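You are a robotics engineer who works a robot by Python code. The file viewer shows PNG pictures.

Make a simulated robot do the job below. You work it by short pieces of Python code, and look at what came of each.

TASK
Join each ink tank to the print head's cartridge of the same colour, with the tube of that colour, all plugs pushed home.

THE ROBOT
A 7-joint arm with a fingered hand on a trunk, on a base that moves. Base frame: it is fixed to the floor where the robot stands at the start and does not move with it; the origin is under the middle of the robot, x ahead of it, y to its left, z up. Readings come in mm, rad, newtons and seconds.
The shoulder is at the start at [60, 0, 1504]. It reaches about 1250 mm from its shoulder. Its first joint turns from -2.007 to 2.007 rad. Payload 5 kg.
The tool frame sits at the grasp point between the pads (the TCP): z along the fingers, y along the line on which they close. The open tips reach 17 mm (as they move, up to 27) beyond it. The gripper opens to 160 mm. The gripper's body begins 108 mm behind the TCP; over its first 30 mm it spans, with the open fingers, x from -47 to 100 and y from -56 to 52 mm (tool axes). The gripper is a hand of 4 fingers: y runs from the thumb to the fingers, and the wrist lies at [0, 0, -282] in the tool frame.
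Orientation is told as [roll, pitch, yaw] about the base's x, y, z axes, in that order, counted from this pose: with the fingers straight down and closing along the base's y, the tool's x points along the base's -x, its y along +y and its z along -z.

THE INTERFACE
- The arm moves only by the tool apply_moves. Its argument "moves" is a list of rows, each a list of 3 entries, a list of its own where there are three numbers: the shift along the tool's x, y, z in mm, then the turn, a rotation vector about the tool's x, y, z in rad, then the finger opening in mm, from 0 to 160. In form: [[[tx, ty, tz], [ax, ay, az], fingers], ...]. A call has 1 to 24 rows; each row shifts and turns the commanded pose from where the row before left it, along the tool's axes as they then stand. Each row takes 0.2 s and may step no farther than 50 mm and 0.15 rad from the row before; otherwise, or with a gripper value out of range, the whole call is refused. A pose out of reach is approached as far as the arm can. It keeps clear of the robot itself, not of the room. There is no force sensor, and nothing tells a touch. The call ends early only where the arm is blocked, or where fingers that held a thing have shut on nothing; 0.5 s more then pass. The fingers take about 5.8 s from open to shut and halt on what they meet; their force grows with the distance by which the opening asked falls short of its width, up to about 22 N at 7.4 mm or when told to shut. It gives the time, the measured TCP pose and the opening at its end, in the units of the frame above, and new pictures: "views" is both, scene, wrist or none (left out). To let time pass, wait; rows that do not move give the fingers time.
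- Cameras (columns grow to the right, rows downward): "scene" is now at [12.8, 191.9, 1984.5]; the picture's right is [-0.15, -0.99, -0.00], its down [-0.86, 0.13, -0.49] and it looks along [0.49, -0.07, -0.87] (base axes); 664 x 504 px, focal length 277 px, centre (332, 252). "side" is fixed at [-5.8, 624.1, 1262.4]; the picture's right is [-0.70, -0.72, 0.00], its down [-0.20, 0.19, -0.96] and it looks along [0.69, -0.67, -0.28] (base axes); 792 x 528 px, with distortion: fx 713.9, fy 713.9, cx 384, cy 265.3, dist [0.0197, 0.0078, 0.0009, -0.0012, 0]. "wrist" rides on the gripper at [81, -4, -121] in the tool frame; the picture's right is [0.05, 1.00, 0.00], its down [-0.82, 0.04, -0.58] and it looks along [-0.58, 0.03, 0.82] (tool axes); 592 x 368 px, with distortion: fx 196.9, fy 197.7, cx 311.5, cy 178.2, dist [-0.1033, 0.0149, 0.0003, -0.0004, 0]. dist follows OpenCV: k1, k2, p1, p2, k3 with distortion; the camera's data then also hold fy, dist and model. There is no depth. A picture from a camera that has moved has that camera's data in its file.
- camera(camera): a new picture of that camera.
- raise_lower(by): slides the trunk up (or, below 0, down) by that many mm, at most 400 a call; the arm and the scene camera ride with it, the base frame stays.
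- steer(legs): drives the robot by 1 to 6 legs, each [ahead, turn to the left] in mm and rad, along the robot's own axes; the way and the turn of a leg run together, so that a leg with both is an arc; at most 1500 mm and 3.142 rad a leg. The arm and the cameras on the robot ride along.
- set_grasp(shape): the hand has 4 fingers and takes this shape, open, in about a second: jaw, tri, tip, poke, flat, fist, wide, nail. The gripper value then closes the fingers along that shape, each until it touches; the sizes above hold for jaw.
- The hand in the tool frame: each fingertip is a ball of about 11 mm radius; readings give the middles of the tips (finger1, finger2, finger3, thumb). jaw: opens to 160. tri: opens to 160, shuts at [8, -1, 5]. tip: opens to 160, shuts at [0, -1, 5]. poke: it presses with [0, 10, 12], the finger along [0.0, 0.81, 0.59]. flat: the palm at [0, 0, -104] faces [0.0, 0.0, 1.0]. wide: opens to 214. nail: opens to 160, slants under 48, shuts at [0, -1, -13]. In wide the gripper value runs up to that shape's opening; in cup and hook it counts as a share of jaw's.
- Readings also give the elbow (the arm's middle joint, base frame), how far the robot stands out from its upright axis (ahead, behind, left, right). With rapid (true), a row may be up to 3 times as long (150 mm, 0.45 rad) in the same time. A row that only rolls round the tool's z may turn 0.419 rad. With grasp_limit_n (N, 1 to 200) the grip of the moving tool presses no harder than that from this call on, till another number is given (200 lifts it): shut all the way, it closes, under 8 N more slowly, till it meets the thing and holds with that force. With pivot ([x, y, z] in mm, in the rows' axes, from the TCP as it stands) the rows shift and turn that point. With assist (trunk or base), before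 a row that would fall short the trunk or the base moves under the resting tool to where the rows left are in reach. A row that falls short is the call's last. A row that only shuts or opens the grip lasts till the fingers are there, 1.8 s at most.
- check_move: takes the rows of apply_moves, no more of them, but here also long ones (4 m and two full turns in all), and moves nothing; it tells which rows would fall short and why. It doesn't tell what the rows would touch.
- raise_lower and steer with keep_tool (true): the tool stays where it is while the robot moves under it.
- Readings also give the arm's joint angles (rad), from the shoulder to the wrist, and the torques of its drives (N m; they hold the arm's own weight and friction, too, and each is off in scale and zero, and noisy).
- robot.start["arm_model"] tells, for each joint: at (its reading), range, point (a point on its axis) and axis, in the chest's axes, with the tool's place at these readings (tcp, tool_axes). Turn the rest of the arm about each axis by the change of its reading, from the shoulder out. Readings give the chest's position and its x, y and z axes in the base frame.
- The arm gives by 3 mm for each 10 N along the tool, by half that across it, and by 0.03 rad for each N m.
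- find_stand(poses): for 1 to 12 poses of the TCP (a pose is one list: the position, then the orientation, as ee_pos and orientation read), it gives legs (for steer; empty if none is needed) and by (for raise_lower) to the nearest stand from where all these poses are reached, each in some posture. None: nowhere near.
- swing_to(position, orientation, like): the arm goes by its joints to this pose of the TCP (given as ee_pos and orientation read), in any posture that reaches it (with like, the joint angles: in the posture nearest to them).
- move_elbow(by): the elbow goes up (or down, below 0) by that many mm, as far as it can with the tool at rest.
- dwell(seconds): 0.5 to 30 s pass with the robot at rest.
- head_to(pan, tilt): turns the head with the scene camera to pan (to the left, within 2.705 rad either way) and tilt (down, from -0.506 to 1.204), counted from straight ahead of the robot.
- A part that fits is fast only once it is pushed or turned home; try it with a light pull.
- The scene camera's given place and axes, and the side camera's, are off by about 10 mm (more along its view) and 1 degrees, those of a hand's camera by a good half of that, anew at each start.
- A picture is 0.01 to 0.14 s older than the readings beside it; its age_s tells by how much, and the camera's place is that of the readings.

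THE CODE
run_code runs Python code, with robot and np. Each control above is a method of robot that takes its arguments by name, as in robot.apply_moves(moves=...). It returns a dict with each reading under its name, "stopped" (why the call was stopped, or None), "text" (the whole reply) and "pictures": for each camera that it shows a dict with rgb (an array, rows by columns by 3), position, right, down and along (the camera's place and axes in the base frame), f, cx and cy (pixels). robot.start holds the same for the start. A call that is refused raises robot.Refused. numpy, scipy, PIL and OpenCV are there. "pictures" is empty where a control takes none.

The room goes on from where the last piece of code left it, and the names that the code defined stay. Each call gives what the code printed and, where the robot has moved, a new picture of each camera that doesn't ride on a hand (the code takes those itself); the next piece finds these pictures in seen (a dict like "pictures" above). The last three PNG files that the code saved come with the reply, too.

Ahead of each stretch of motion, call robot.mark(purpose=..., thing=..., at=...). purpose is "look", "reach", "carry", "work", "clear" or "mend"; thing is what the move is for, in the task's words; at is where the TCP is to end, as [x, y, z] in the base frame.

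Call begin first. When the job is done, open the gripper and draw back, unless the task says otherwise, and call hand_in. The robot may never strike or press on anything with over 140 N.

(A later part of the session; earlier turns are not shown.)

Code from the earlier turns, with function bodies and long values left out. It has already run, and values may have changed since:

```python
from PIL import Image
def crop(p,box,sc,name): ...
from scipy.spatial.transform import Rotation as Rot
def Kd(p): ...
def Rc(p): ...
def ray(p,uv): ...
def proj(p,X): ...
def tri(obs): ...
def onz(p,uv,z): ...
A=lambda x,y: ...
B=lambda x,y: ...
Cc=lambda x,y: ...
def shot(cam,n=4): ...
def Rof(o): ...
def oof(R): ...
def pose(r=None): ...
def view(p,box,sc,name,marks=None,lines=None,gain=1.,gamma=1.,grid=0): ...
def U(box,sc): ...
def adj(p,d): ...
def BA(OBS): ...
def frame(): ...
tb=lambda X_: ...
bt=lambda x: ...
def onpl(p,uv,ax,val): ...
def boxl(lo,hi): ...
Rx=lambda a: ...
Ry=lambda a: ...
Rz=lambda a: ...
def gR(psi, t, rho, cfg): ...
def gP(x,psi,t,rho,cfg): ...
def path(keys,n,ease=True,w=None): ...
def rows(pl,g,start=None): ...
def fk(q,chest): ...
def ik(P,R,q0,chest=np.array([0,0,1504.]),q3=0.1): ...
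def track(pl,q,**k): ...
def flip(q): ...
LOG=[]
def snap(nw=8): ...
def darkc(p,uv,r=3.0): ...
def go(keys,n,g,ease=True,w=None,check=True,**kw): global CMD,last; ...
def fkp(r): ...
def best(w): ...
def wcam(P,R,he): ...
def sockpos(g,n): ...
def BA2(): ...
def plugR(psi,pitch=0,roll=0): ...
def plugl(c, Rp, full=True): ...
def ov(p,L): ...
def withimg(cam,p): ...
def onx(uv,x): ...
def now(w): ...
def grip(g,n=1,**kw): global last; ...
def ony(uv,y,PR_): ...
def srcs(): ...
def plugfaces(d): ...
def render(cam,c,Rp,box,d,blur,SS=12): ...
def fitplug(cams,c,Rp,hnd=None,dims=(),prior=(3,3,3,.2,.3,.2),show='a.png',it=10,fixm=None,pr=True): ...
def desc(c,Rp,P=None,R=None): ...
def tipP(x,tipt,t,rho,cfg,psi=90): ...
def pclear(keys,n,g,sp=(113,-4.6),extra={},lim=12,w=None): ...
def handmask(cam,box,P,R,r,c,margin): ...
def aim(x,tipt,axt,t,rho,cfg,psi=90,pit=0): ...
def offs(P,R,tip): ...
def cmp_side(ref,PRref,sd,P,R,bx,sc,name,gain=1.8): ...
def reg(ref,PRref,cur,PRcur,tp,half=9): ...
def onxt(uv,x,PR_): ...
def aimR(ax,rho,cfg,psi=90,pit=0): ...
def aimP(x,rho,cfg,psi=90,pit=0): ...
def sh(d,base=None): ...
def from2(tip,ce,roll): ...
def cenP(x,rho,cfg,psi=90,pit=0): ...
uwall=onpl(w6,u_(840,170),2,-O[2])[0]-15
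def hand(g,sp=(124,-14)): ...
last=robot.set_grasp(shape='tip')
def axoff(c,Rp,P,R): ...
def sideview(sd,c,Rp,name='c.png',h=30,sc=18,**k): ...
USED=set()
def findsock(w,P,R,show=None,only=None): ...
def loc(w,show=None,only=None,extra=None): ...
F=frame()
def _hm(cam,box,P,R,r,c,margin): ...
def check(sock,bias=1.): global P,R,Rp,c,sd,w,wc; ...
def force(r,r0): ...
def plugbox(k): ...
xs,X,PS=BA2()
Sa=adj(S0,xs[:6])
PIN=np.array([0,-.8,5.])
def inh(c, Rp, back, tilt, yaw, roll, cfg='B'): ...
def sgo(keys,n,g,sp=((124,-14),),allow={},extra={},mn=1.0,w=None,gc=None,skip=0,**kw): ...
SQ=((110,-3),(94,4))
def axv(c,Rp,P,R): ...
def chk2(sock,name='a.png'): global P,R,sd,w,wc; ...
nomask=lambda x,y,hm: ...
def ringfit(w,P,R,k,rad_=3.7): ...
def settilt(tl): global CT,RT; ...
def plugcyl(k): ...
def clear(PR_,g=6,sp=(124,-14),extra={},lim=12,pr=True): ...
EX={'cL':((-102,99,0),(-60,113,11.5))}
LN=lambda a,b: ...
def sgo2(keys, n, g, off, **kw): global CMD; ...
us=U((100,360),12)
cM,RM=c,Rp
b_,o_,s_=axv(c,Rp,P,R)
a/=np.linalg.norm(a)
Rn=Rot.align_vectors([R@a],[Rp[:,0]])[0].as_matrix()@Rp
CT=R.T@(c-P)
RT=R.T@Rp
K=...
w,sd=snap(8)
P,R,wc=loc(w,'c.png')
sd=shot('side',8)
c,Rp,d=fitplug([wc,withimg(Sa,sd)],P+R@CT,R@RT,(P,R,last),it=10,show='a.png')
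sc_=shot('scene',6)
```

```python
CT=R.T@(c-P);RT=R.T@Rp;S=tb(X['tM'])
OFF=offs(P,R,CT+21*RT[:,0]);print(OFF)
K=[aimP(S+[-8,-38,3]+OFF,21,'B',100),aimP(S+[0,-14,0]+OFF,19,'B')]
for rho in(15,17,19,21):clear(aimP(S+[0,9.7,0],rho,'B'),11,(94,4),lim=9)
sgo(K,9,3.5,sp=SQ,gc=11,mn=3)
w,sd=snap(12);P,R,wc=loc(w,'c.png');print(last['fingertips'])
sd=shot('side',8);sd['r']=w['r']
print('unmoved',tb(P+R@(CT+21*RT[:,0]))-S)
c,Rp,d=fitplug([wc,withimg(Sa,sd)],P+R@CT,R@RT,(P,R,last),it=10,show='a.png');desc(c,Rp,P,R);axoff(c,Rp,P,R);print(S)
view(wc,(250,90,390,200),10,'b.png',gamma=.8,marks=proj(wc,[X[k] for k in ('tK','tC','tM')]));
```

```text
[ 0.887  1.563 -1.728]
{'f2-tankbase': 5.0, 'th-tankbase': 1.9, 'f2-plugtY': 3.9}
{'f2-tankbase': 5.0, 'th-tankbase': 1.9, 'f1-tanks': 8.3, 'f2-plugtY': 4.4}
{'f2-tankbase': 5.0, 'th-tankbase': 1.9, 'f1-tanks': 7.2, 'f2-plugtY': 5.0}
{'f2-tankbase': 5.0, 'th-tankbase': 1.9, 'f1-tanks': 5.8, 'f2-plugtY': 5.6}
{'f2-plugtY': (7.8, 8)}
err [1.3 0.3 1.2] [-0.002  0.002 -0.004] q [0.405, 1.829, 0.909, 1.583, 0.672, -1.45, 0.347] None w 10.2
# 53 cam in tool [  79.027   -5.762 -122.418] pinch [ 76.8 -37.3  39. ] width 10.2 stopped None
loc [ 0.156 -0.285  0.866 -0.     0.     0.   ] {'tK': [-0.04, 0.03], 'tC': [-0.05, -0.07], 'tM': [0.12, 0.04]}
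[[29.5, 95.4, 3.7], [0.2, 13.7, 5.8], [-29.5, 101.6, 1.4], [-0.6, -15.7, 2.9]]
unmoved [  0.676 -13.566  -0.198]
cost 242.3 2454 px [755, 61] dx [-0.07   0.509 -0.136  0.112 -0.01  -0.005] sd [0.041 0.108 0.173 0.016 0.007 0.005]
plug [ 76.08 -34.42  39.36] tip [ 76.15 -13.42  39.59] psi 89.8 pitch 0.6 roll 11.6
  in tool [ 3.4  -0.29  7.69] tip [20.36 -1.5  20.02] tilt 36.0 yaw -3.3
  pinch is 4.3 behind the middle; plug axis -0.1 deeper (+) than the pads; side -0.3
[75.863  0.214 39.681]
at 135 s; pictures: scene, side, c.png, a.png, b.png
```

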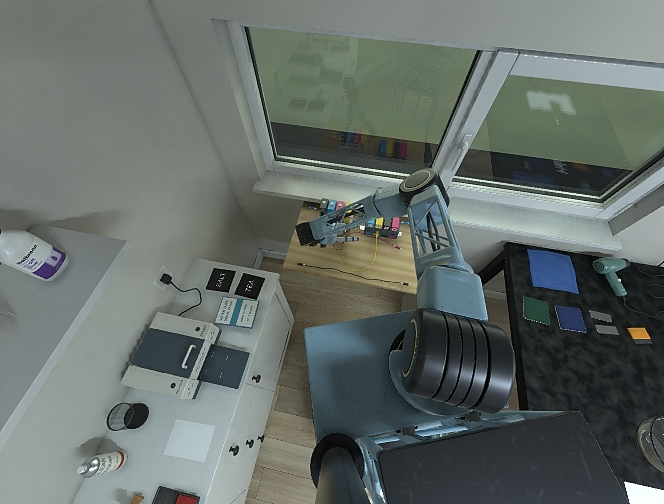

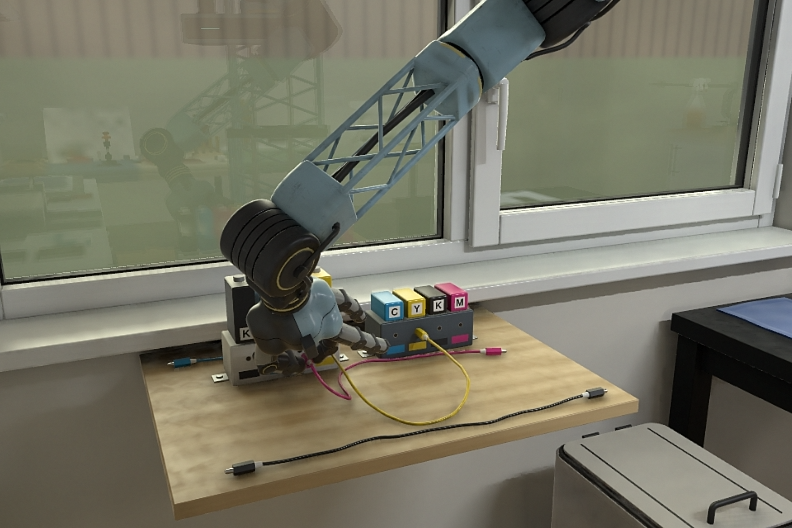

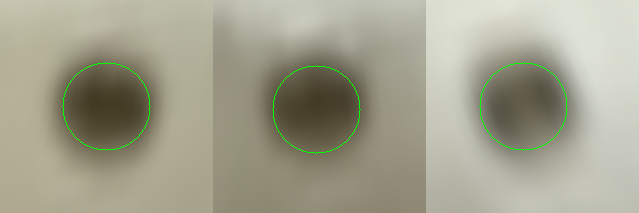

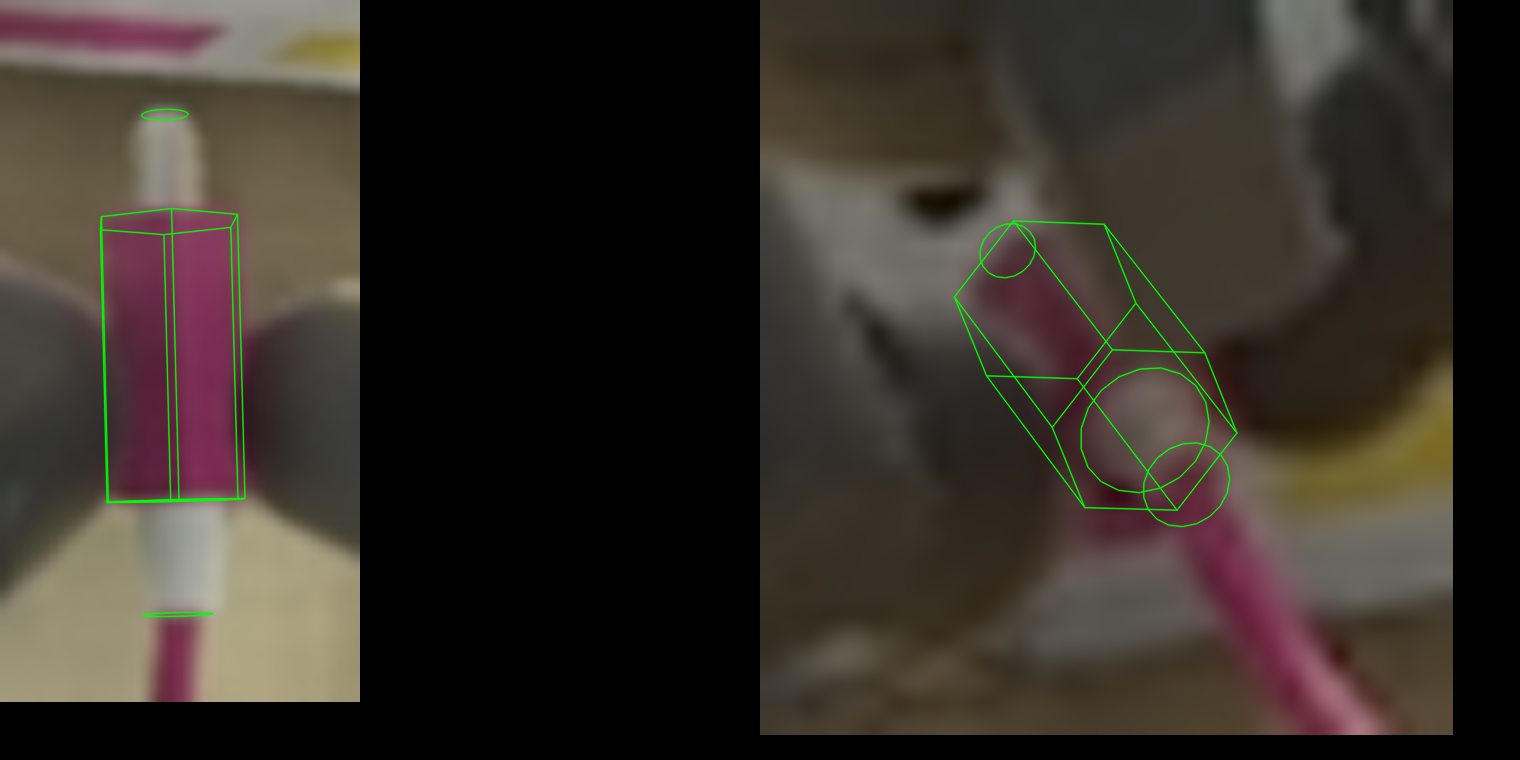

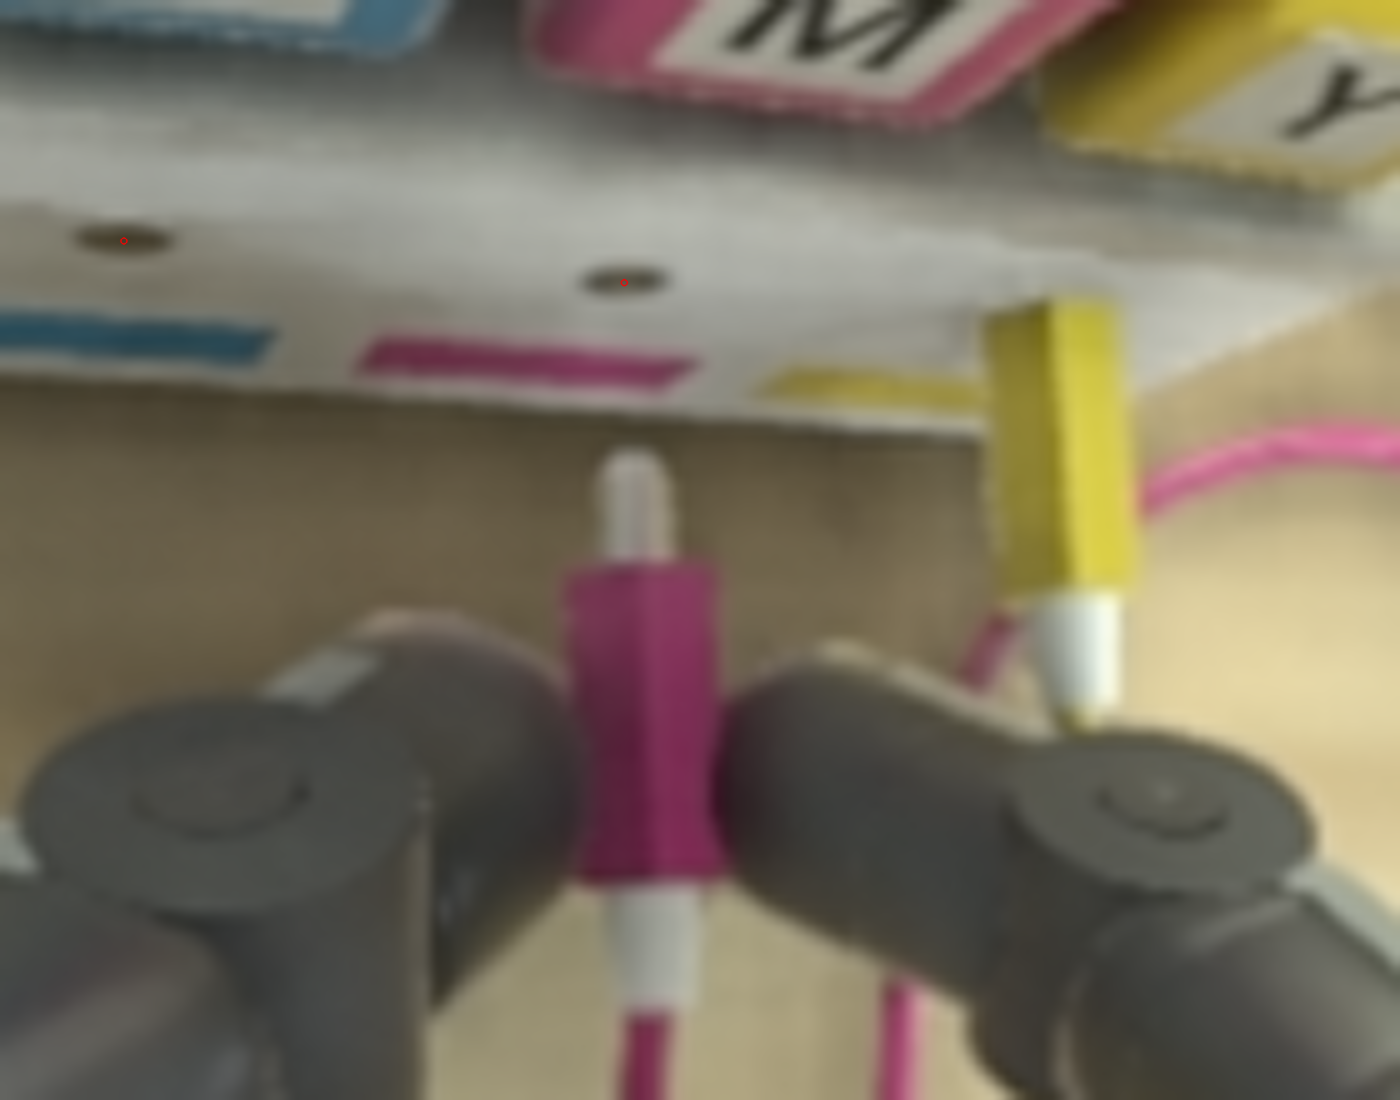

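```python
print(tb(np.array(last['elbow'])))
CT=R.T@(c-P);RT=R.T@Rp;ref=dict(w['r'])
K=[sh([-.5,10,.25]),sh([-.5,18,.25])]
robot.mark(purpose='work',thing='magenta tube, plug into the tank',at=sh([-.5,23.3,.25])[0].tolist())
go(K,7,3.5,w=[1,1.4],ease=False)
chk2('tM')
```

```text
[ 355.505 -181.728  538.483]
err [-1.7 -1.   2.1] [-0.002  0.002 -0.004] q [0.4, 1.824, 0.913, 1.546, 0.682, -1.424, 0.323] None w 10.5
# 54 cam in tool [  78.554   -3.91  -121.03 ] pinch [ 73.2 -20.6  40.1] width 10.5 stopped None
best pinch [ 73.  -21.4  39.1] cmd [ 74.9 -19.6  38. ]
[[29.5, 95.4, 3.7], [0.2, 13.7, 5.8], [-29.5, 101.6, 1.4], [-0.6, -15.7, 2.9]] force [-0.5  4.4 -1.6]
unmoved: tip-socket [-1.99  3.71 -0.17]
at 138 s; pictures: scene, side, a.png
```

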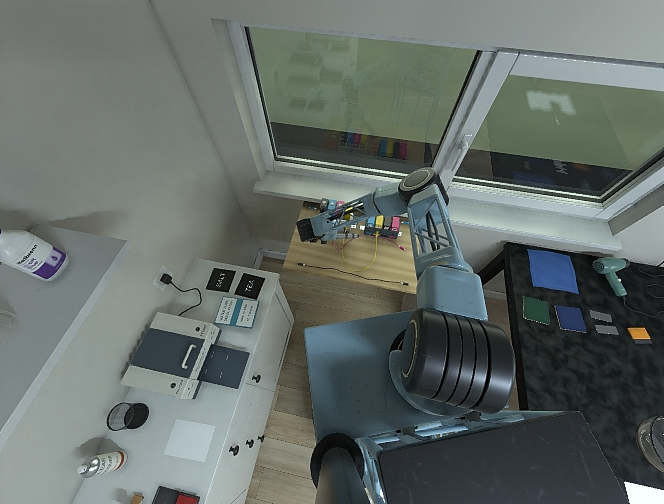

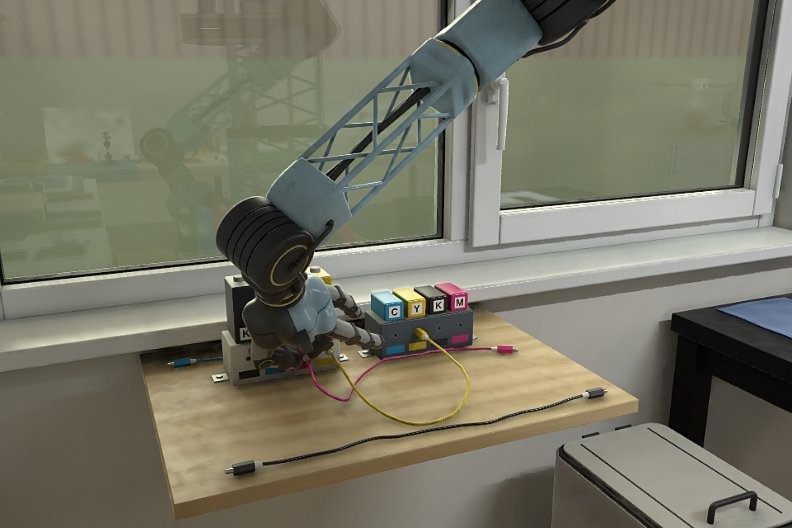

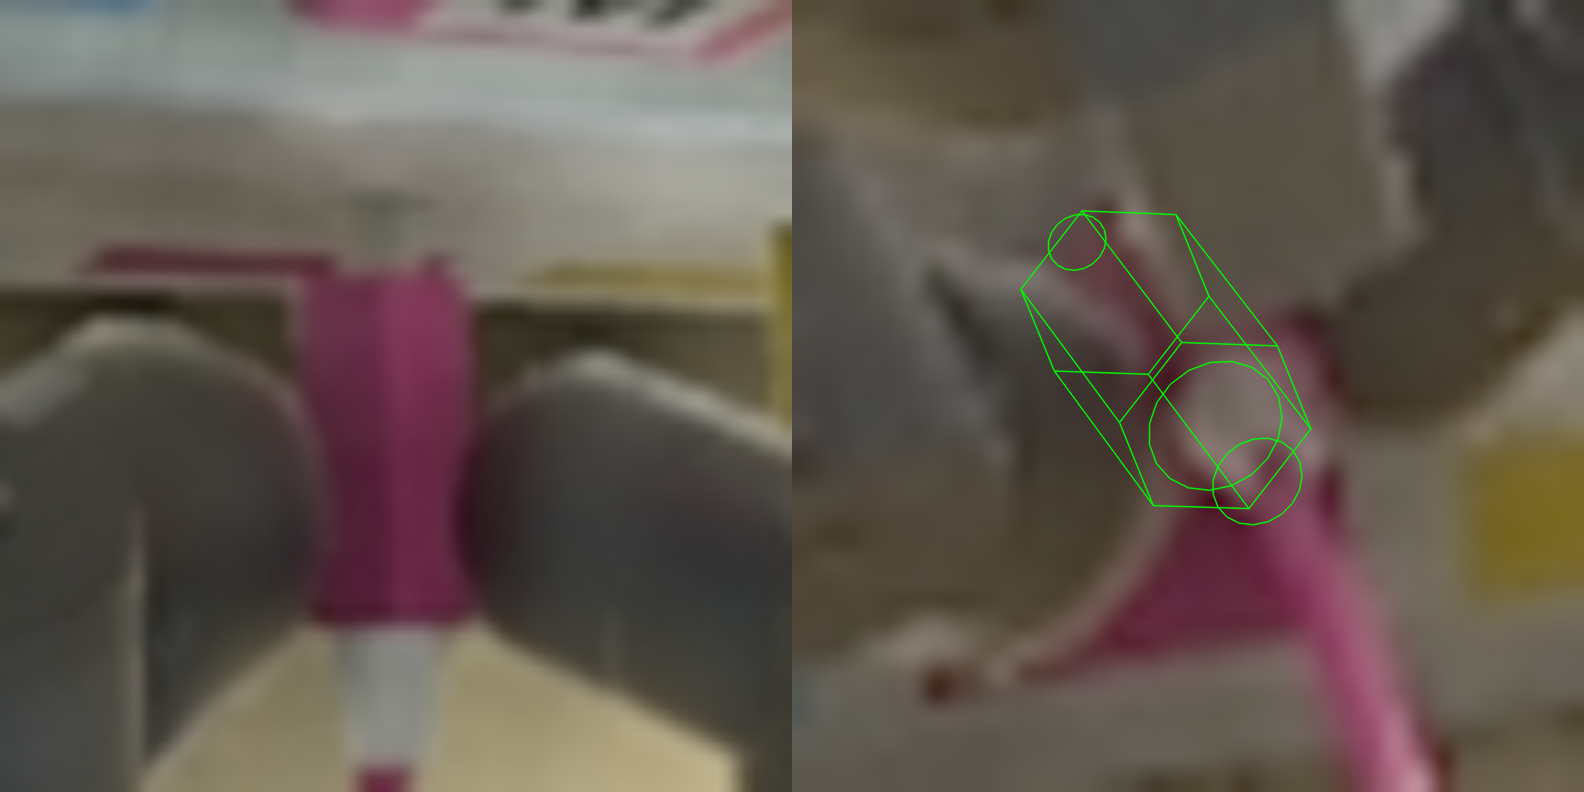

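```python
go([sh([0,10.5,0])],7,0,ease=False)
chk2('tM')
```

```text
err [-1.3 -5.6  0.2] [-0.002  0.001 -0.005] q [0.403, 1.827, 0.92, 1.531, 0.682, -1.415, 0.302] None w 10.6
# 55 cam in tool [  80.083   -2.825 -120.977] pinch [ 73.6 -14.7  38.2] width 10.6 stopped None
best pinch [ 73.9 -15.3  38.1] cmd [74.9 -9.1 38. ]
[[29.5, 95.4, 3.7], [0.2, 13.7, 5.8], [-29.5, 101.6, 1.4], [0.4, -15.0, 3.0]] force [-3.1 10.   0.6]
unmoved: tip-socket [-1.18  9.74 -1.28]
at 140 s; pictures: scene, side, a.png
```

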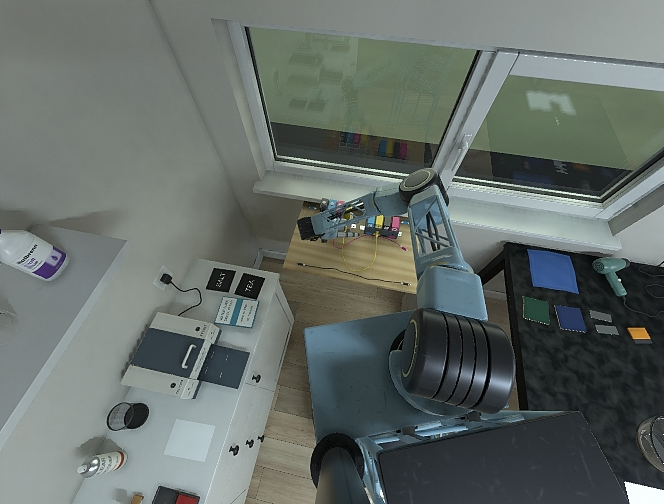

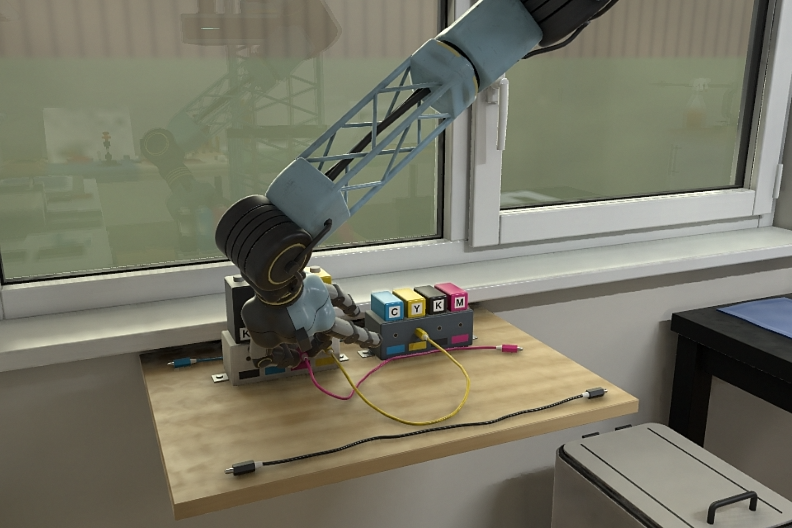

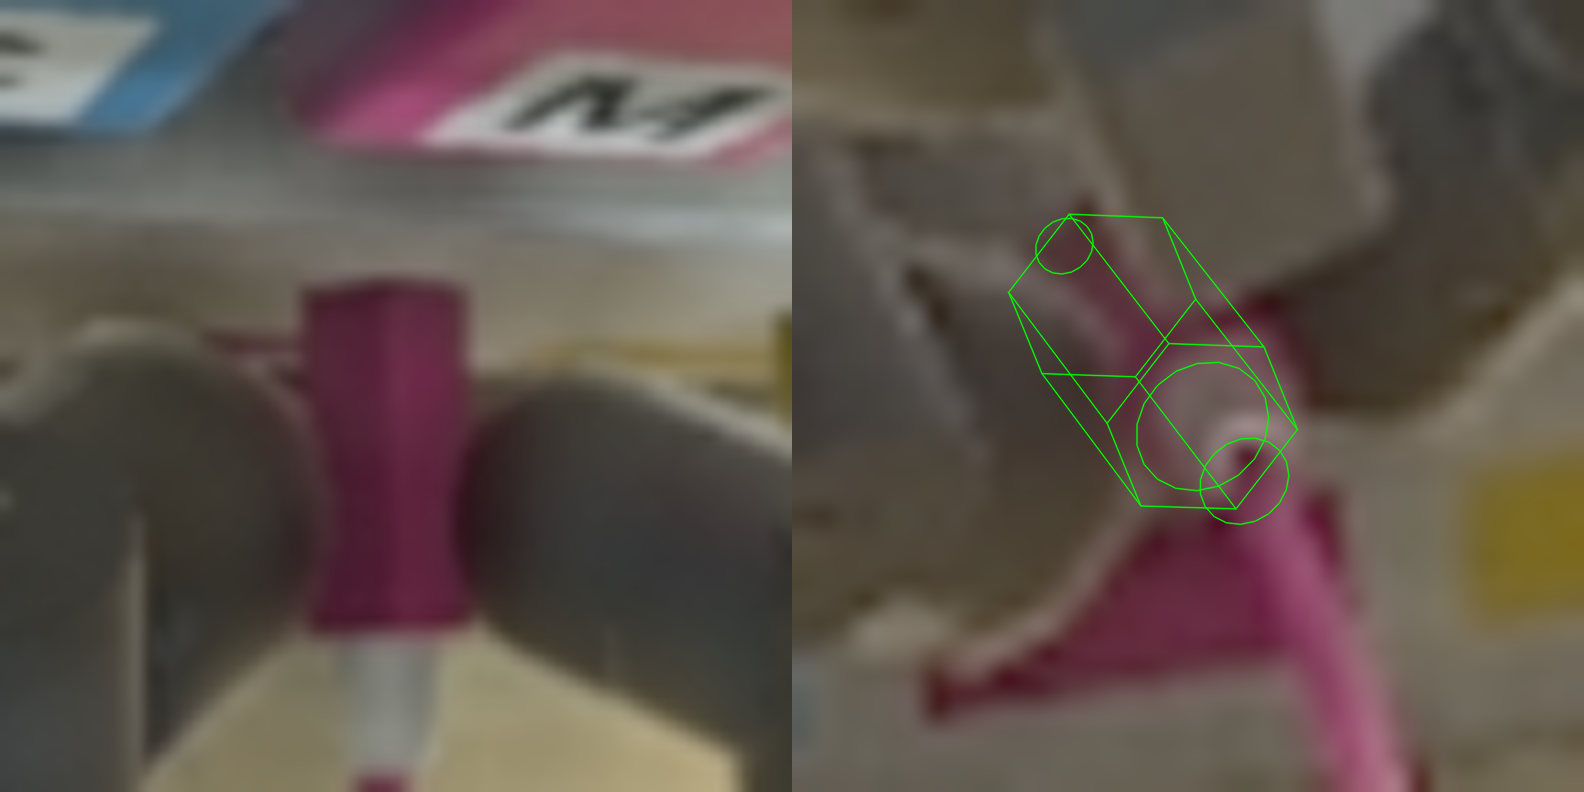

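```python
G=sh([0,-7.8,0]);robot.mark(purpose='work',thing='magenta tube, light pull on the plug in the tank',at=G[0].tolist())
go([G],4,0,ease=False)
chk2('tM')
view(withimg(Sa,sd),(130,260,660,520),3,'b.png',gamma=.8);
```

```text
err [0.1 1.2 1.3] [-0.001  0.005 -0.004] q [0.403, 1.826, 0.918, 1.538, 0.677, -1.421, 0.312] None w 10.4
# 56 cam in tool [  79.66    -5.243 -121.289] pinch [ 75.1 -15.7  39.3] width 10.4 stopped None
best pinch [ 74.1 -16.7  38.6] cmd [ 74.9 -16.9  38. ]
[[29.5, 95.4, 3.7], [0.2, 13.7, 5.8], [-29.5, 101.6, 1.4], [0.0, -15.8, 3.6]] force [-0.6 -3.7 -0.2]
unmoved: tip-socket [-0.95  8.39 -0.62]
at 141 s; pictures: scene, side, a.png, b.png
```

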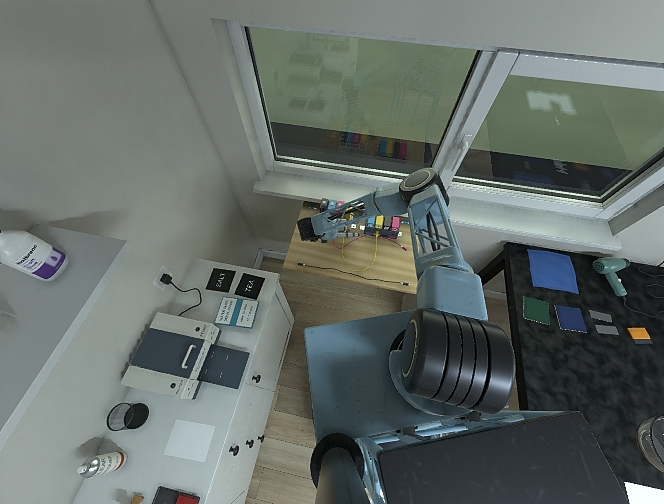

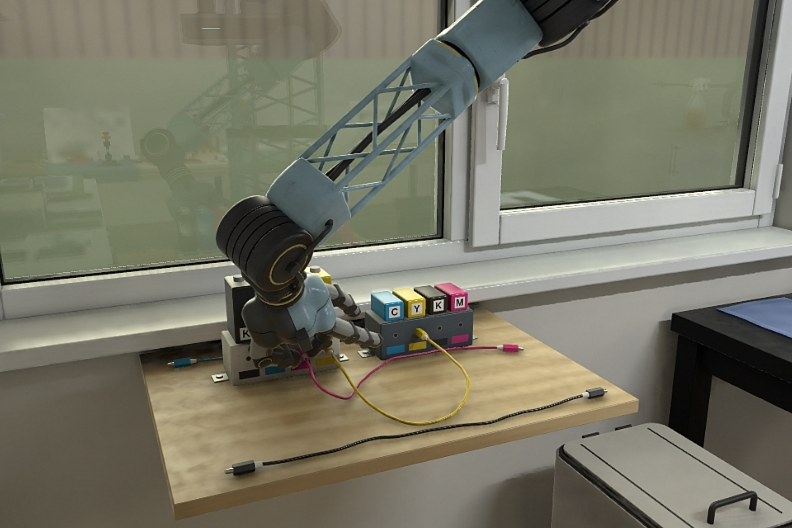

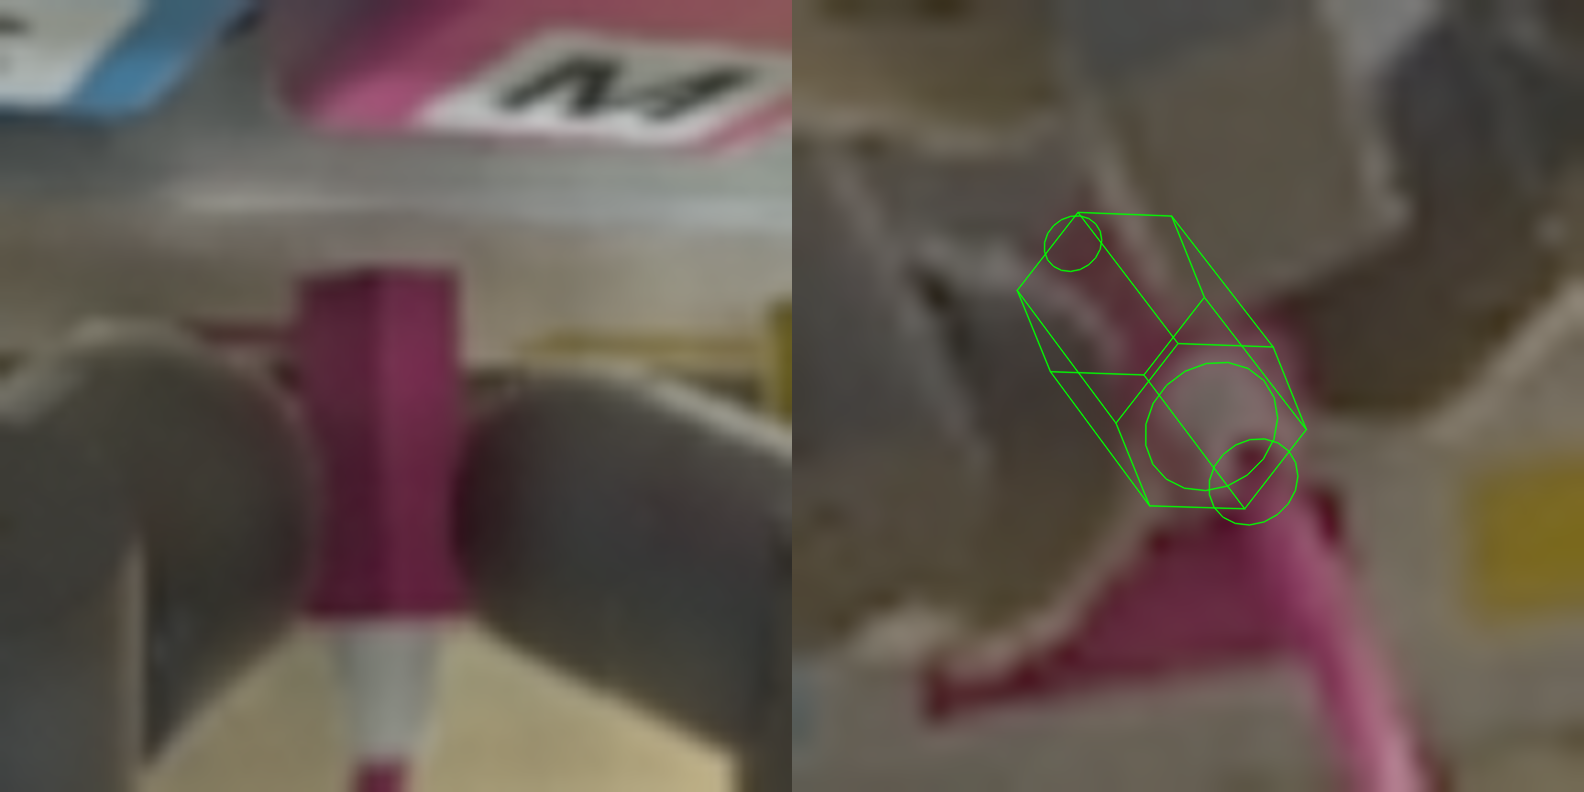

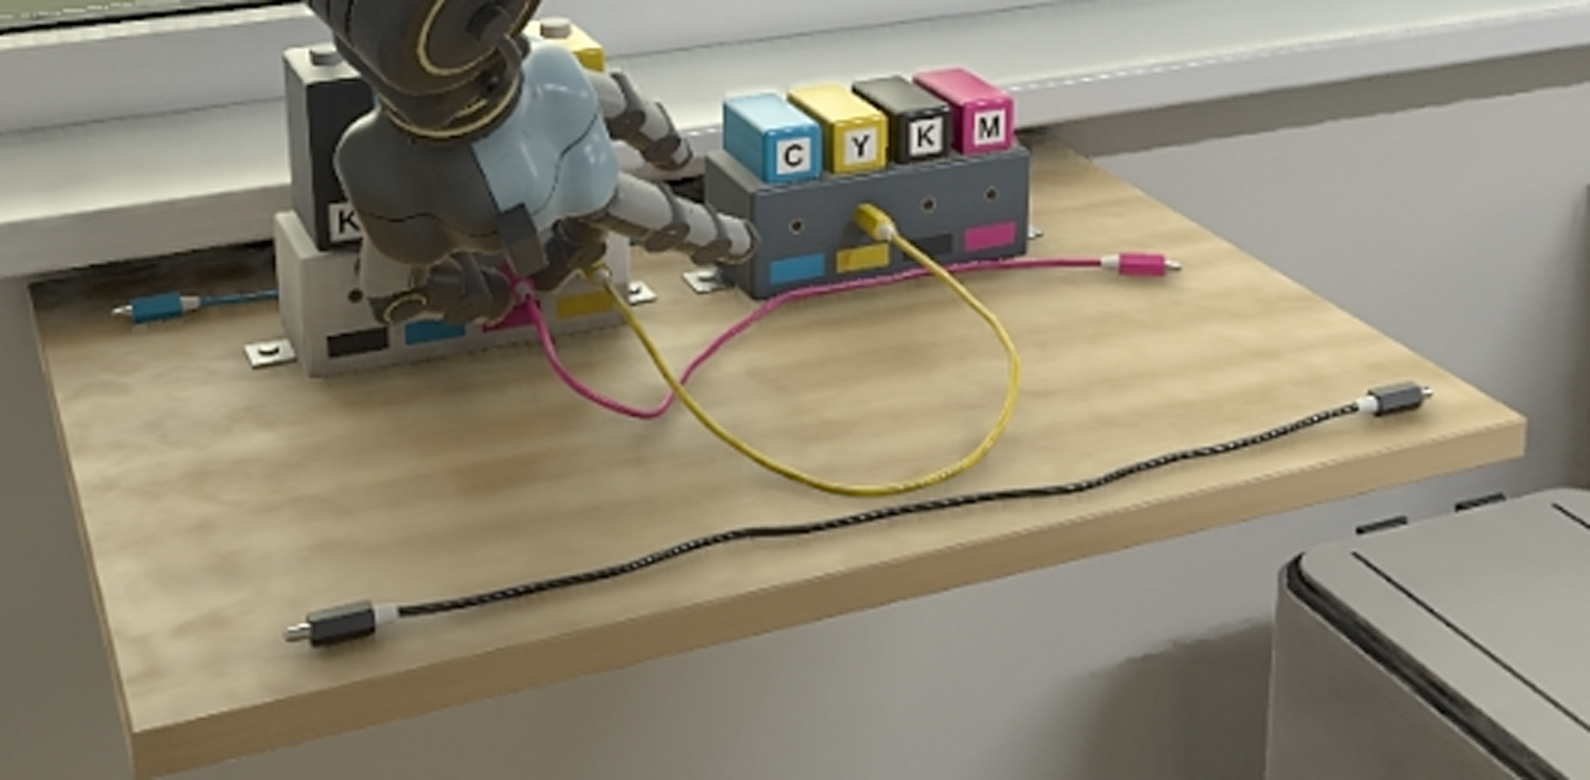

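```python
USED.add('tM');plugcyl('tM');print(uwall)
w_=LOG[32][0];P_,R_,wc_=loc(w_)
c,Rp,d=fitplug([wc_],bt([404,108,5.7]),plugR(0,0,0),None,it=10,show=None,prior=(4,4,.05,.05,.02,.2));desc(c,Rp);cC,RC_=c,Rp
view(wc_,(70,10,260,130),7,'a.png',gamma=.8,lines=ov(wc_,plugl(c,Rp)+[LN([300,128,24],[520,128,24]),LN([300,128,54],[520,128,54]),LN([368,68,0],[368,68,62]),LN([368,0,62],[368,68,62]),LN([360,4,94],[360,63,94]),LN([481.4,0,0],[481.4,170,0])]))
def thP(x,psi,t,rho,g,cfg='B'):
    R=gR(psi,t,rho,cfg);return bt(x)-R@np.array([0,-g/2-13,4.]),R
EC={'cR':((392,101,0),(426,115,11.5))}
for ps,t,rho in((78,12,18),(85,12,18),(90,8,18),(70,16,18)):
    print(ps,t,rho,[clear(thP([382,113,z],ps,t,rho,16),16,extra=EC,lim=8,pr=False) for z in(45,14)])
for x,ps,t,rho in(([395,92,14],60,8,15),([415,68,14],25,0,10),([430,52,14],0,0,4),([436,48,14],-12,0,0)):
    print(x,clear(thP(x,ps,t,rho,20),20,lim=10,pr=False))
clear(sh([-1,1,0]),22)
```

```text
-565.5570475027882
loc [-0.774  0.009  0.582  0.    -0.     0.   ] {'hK': [-0.01, 0.0], 'hM': [-0.02, 0.01]}
cost 556.9 2340 px [778] dx [ 0.618 -0.971  0.007  0.015 -0.037 -0.033] sd [0.041 0.069 0.049 0.008 0.006 0.008]
plug [404.62 107.03   5.71] tip [425.59 106.34   6.48] psi -1.9 pitch 2.1 roll 0.9
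78 12 18 [{'th-sill': 2.0}, {'th-table': 1.0, 'th-sill': 0.9, 'f2-cR': 2.0, 'th-cR': -2.7}]
85 12 18 [{'f2-sill': 7.0, 'th-sill': 2.0}, {'th-table': 1.0, 'f2-sill': 7.0, 'th-sill': 3.0, 'f2-cR': 2.0, 'th-cR': -2.7}]
90 8 18 [{'f2-sill': 3.8, 'th-sill': 2.0}, {'th-table': 1.0, 'f2-sill': 3.7, 'th-sill': 2.9, 'f2-cR': 2.0, 'th-cR': -2.7}]
70 16 18 [{'th-sill': 1.7}, {'th-table': 1.0, 'th-sill': -2.0, 'f2-cR': 2.1, 'th-cR': -2.7}]
[395, 92, 14] {'th-table': 1.0, 'th-sill': 5.9}
[415, 68, 14] {'f2-table': 8.7, 'th-table': 1.0, 'th-sill': 9.9}
[430, 52, 14] {'f2-table': 4.1, 'th-table': 1.0}
[436, 48, 14] {'f2-table': 1.0, 'th-table': 1.0}
{'f2-tankbase': 5.8, 'th-tankbase': 1.9, 'f2-plugtY': 1.1, 'f2-plugtM': 3.2, 'th-plugtM': 6.2}
at 141 s; pictures: a.png
```

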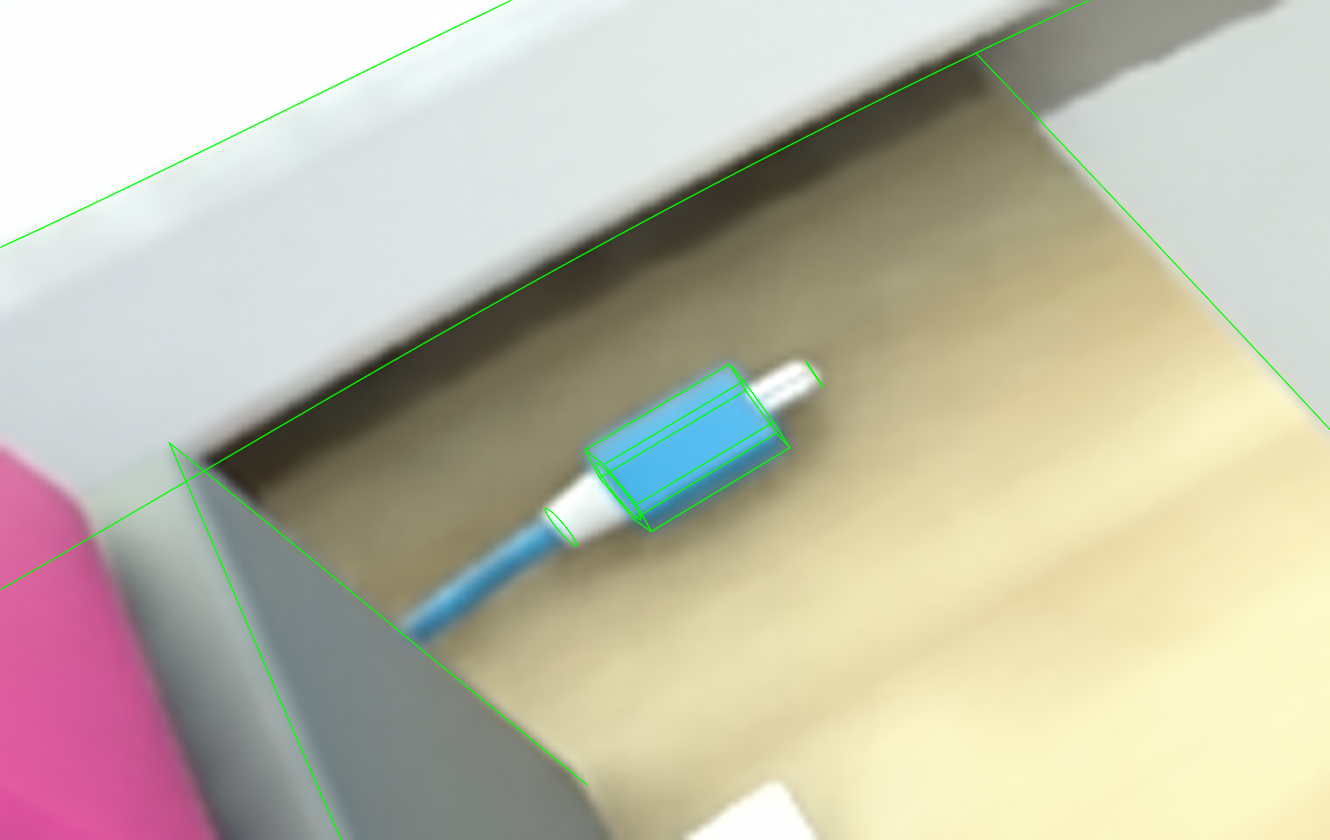

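```python
rel=sh([-1.6,.8,-.2]);up=(rel[0]-42*rel[1][:,2]+F@[0,-6,0],rel[1])
robot.mark(purpose='clear',thing='magenta tube, plug in the tank',at=up[0].tolist())
go([rel],3,20,ease=False)
w,sd=snap(4);P,R,wc=now(w);view(wc,(262,105,392,200),8,'c.png',gamma=.8)
T0=thP([378,106,62],86,14,17,20)
K=[up,gP([190,-80,125],90,28,18,'B'),gP([350,-10,150],88,18,17,'B'),thP([392,85,115],86,14,17,20),T0]
robot.mark(purpose='reach',thing='cyan tube, plug for the print head',at=T0[0].tolist())
sgo(K,22,20,extra=EC,mn=1.5)
w,sd=snap(8);P,R,wc=now(w);print(tb(np.array(last['elbow'])))
c,Rp,d=fitplug([wc],cC,RC_,(P,R,last),it=10,show=None,prior=(4,4,.05,.05,.02,.2));desc(c,Rp)
view(wc,(200,100,420,260),6,'a.png',gamma=.8,lines=ov(wc,plugl(cC,RC_)+[LN([250,128,24],[520,128,24]),LN([250,128,54],[520,128,54]),LN([368,68,0],[368,68,62]),LN([368,0,62],[368,68,62]),LN([360,4,94],[360,63,94]),LN([481.4,0,0],[481.4,170,0])]))
view(wc,(0,0,592,368),2.6,'b.png',gamma=.8);
```

```text
err [-0.9  0.2  0.8] [ 0.002  0.007 -0.004] q [0.4, 1.827, 0.918, 1.534, 0.679, -1.421, 0.311] None w 19.7
# 57 cam in tool [  79.649   -4.412 -121.83 ] pinch [ 72.5 -15.9  38.6] width 19.7 stopped None
best pinch [ 72.4 -17.2  38.2] cmd [ 73.3 -16.1  37.8]
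{'th-tankbase': (6.7, 0), 'f2-plugtY': (7.1, 0), 'f2-plugtM': (0.4, 0), 'th-plugtM': (7.8, 0)}
Traceback (most recent call last):
  File "code110", line 8, in <module>
    sgo(K,22,20,extra=EC,mn=1.5)
    ~~~^^^^^^^^^^^^^^^^^^^^^^^^^
  File "code77", line 11, in sgo
    if bad: raise Exception('clearance %s'%bad)
            ^^^^^^^^^^^^^^^^^^^^^^^^^^^^^^^^^^^
Exception: clearance {'f2-plugtM': (0.4, 0)}
at 143 s; pictures: scene, side, c.png
```

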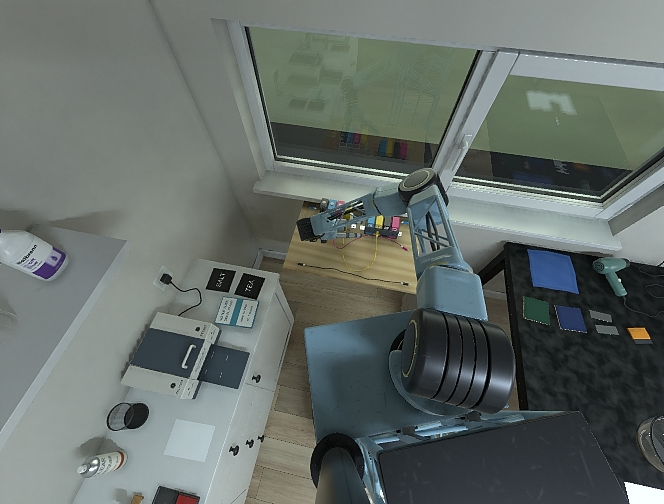

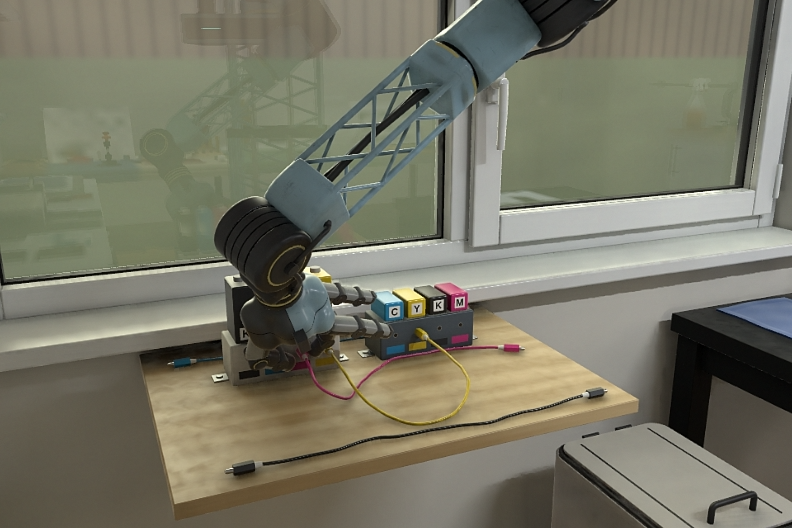

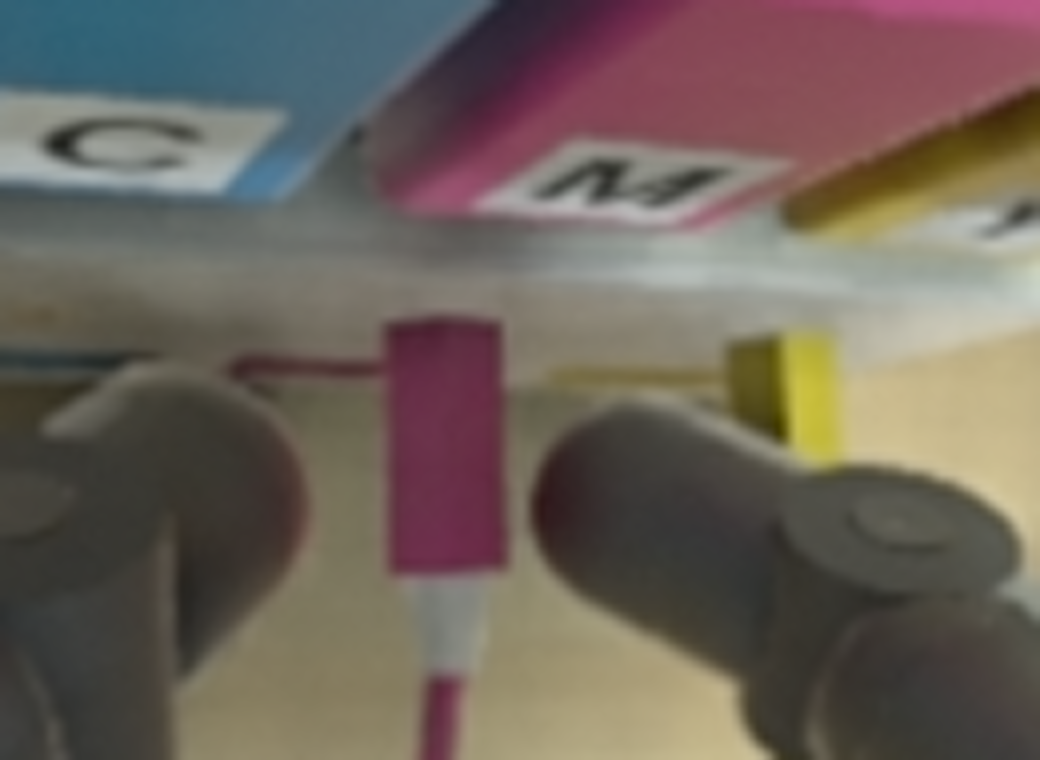

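```python
sgo(K,22,20,extra=EC,mn=1.5,allow={'f2-plugtM':0})
w,sd=snap(8);P,R,wc=now(w);print(tb(np.array(last['elbow'])))
c,Rp,d=fitplug([wc],cC,RC_,(P,R,last),it=10,show=None,prior=(4,4,.05,.05,.02,.2));desc(c,Rp)
LNS=[LN([250,128,24],[520,128,24]),LN([250,128,54],[520,128,54]),LN([368,68,0],[368,68,62]),LN([368,0,62],[368,68,62]),LN([360,4,94],[360,63,94]),LN([481.4,-100,0],[481.4,170,0])]
view(wc,(200,100,420,260),6,'a.png',gamma=.8,lines=ov(wc,plugl(cC,RC_)+LNS))
view(wc,(0,0,592,368),2.6,'b.png',gamma=.8);
```

```text
{'th-tankbase': (6.7, 0), 'f2-plugtY': (7.1, 0), 'f2-plugtM': (0.4, 0), 'th-plugtM': (7.8, 0)}
err [ 0.6 -1.2  1.2] [ 0.003  0.002 -0.001] q [0.876, 1.669, 0.925, 1.403, 1.155, -1.07, -0.382] None w 18.5
# 58 cam in tool [  79.899   -4.631 -121.028] pinch [400.  103.5  68.8] width 18.5 stopped None
best pinch [399.5 102.6  68.5] cmd [399.5 104.7  67.6]
[ 580.433 -213.313  615.483]
cost 532.7 1668 px [554] dx [-0.195 -0.672 -0.012 -0.262  0.033  0.015] sd [0.054 0.045 0.05  0.012 0.009 0.003]
plug [404.4  106.36   5.68] tip [425.4  105.9    5.74] psi -1.3 pitch 0.2 roll -14.2
at 148 s; pictures: scene, side, a.png, b.png
```

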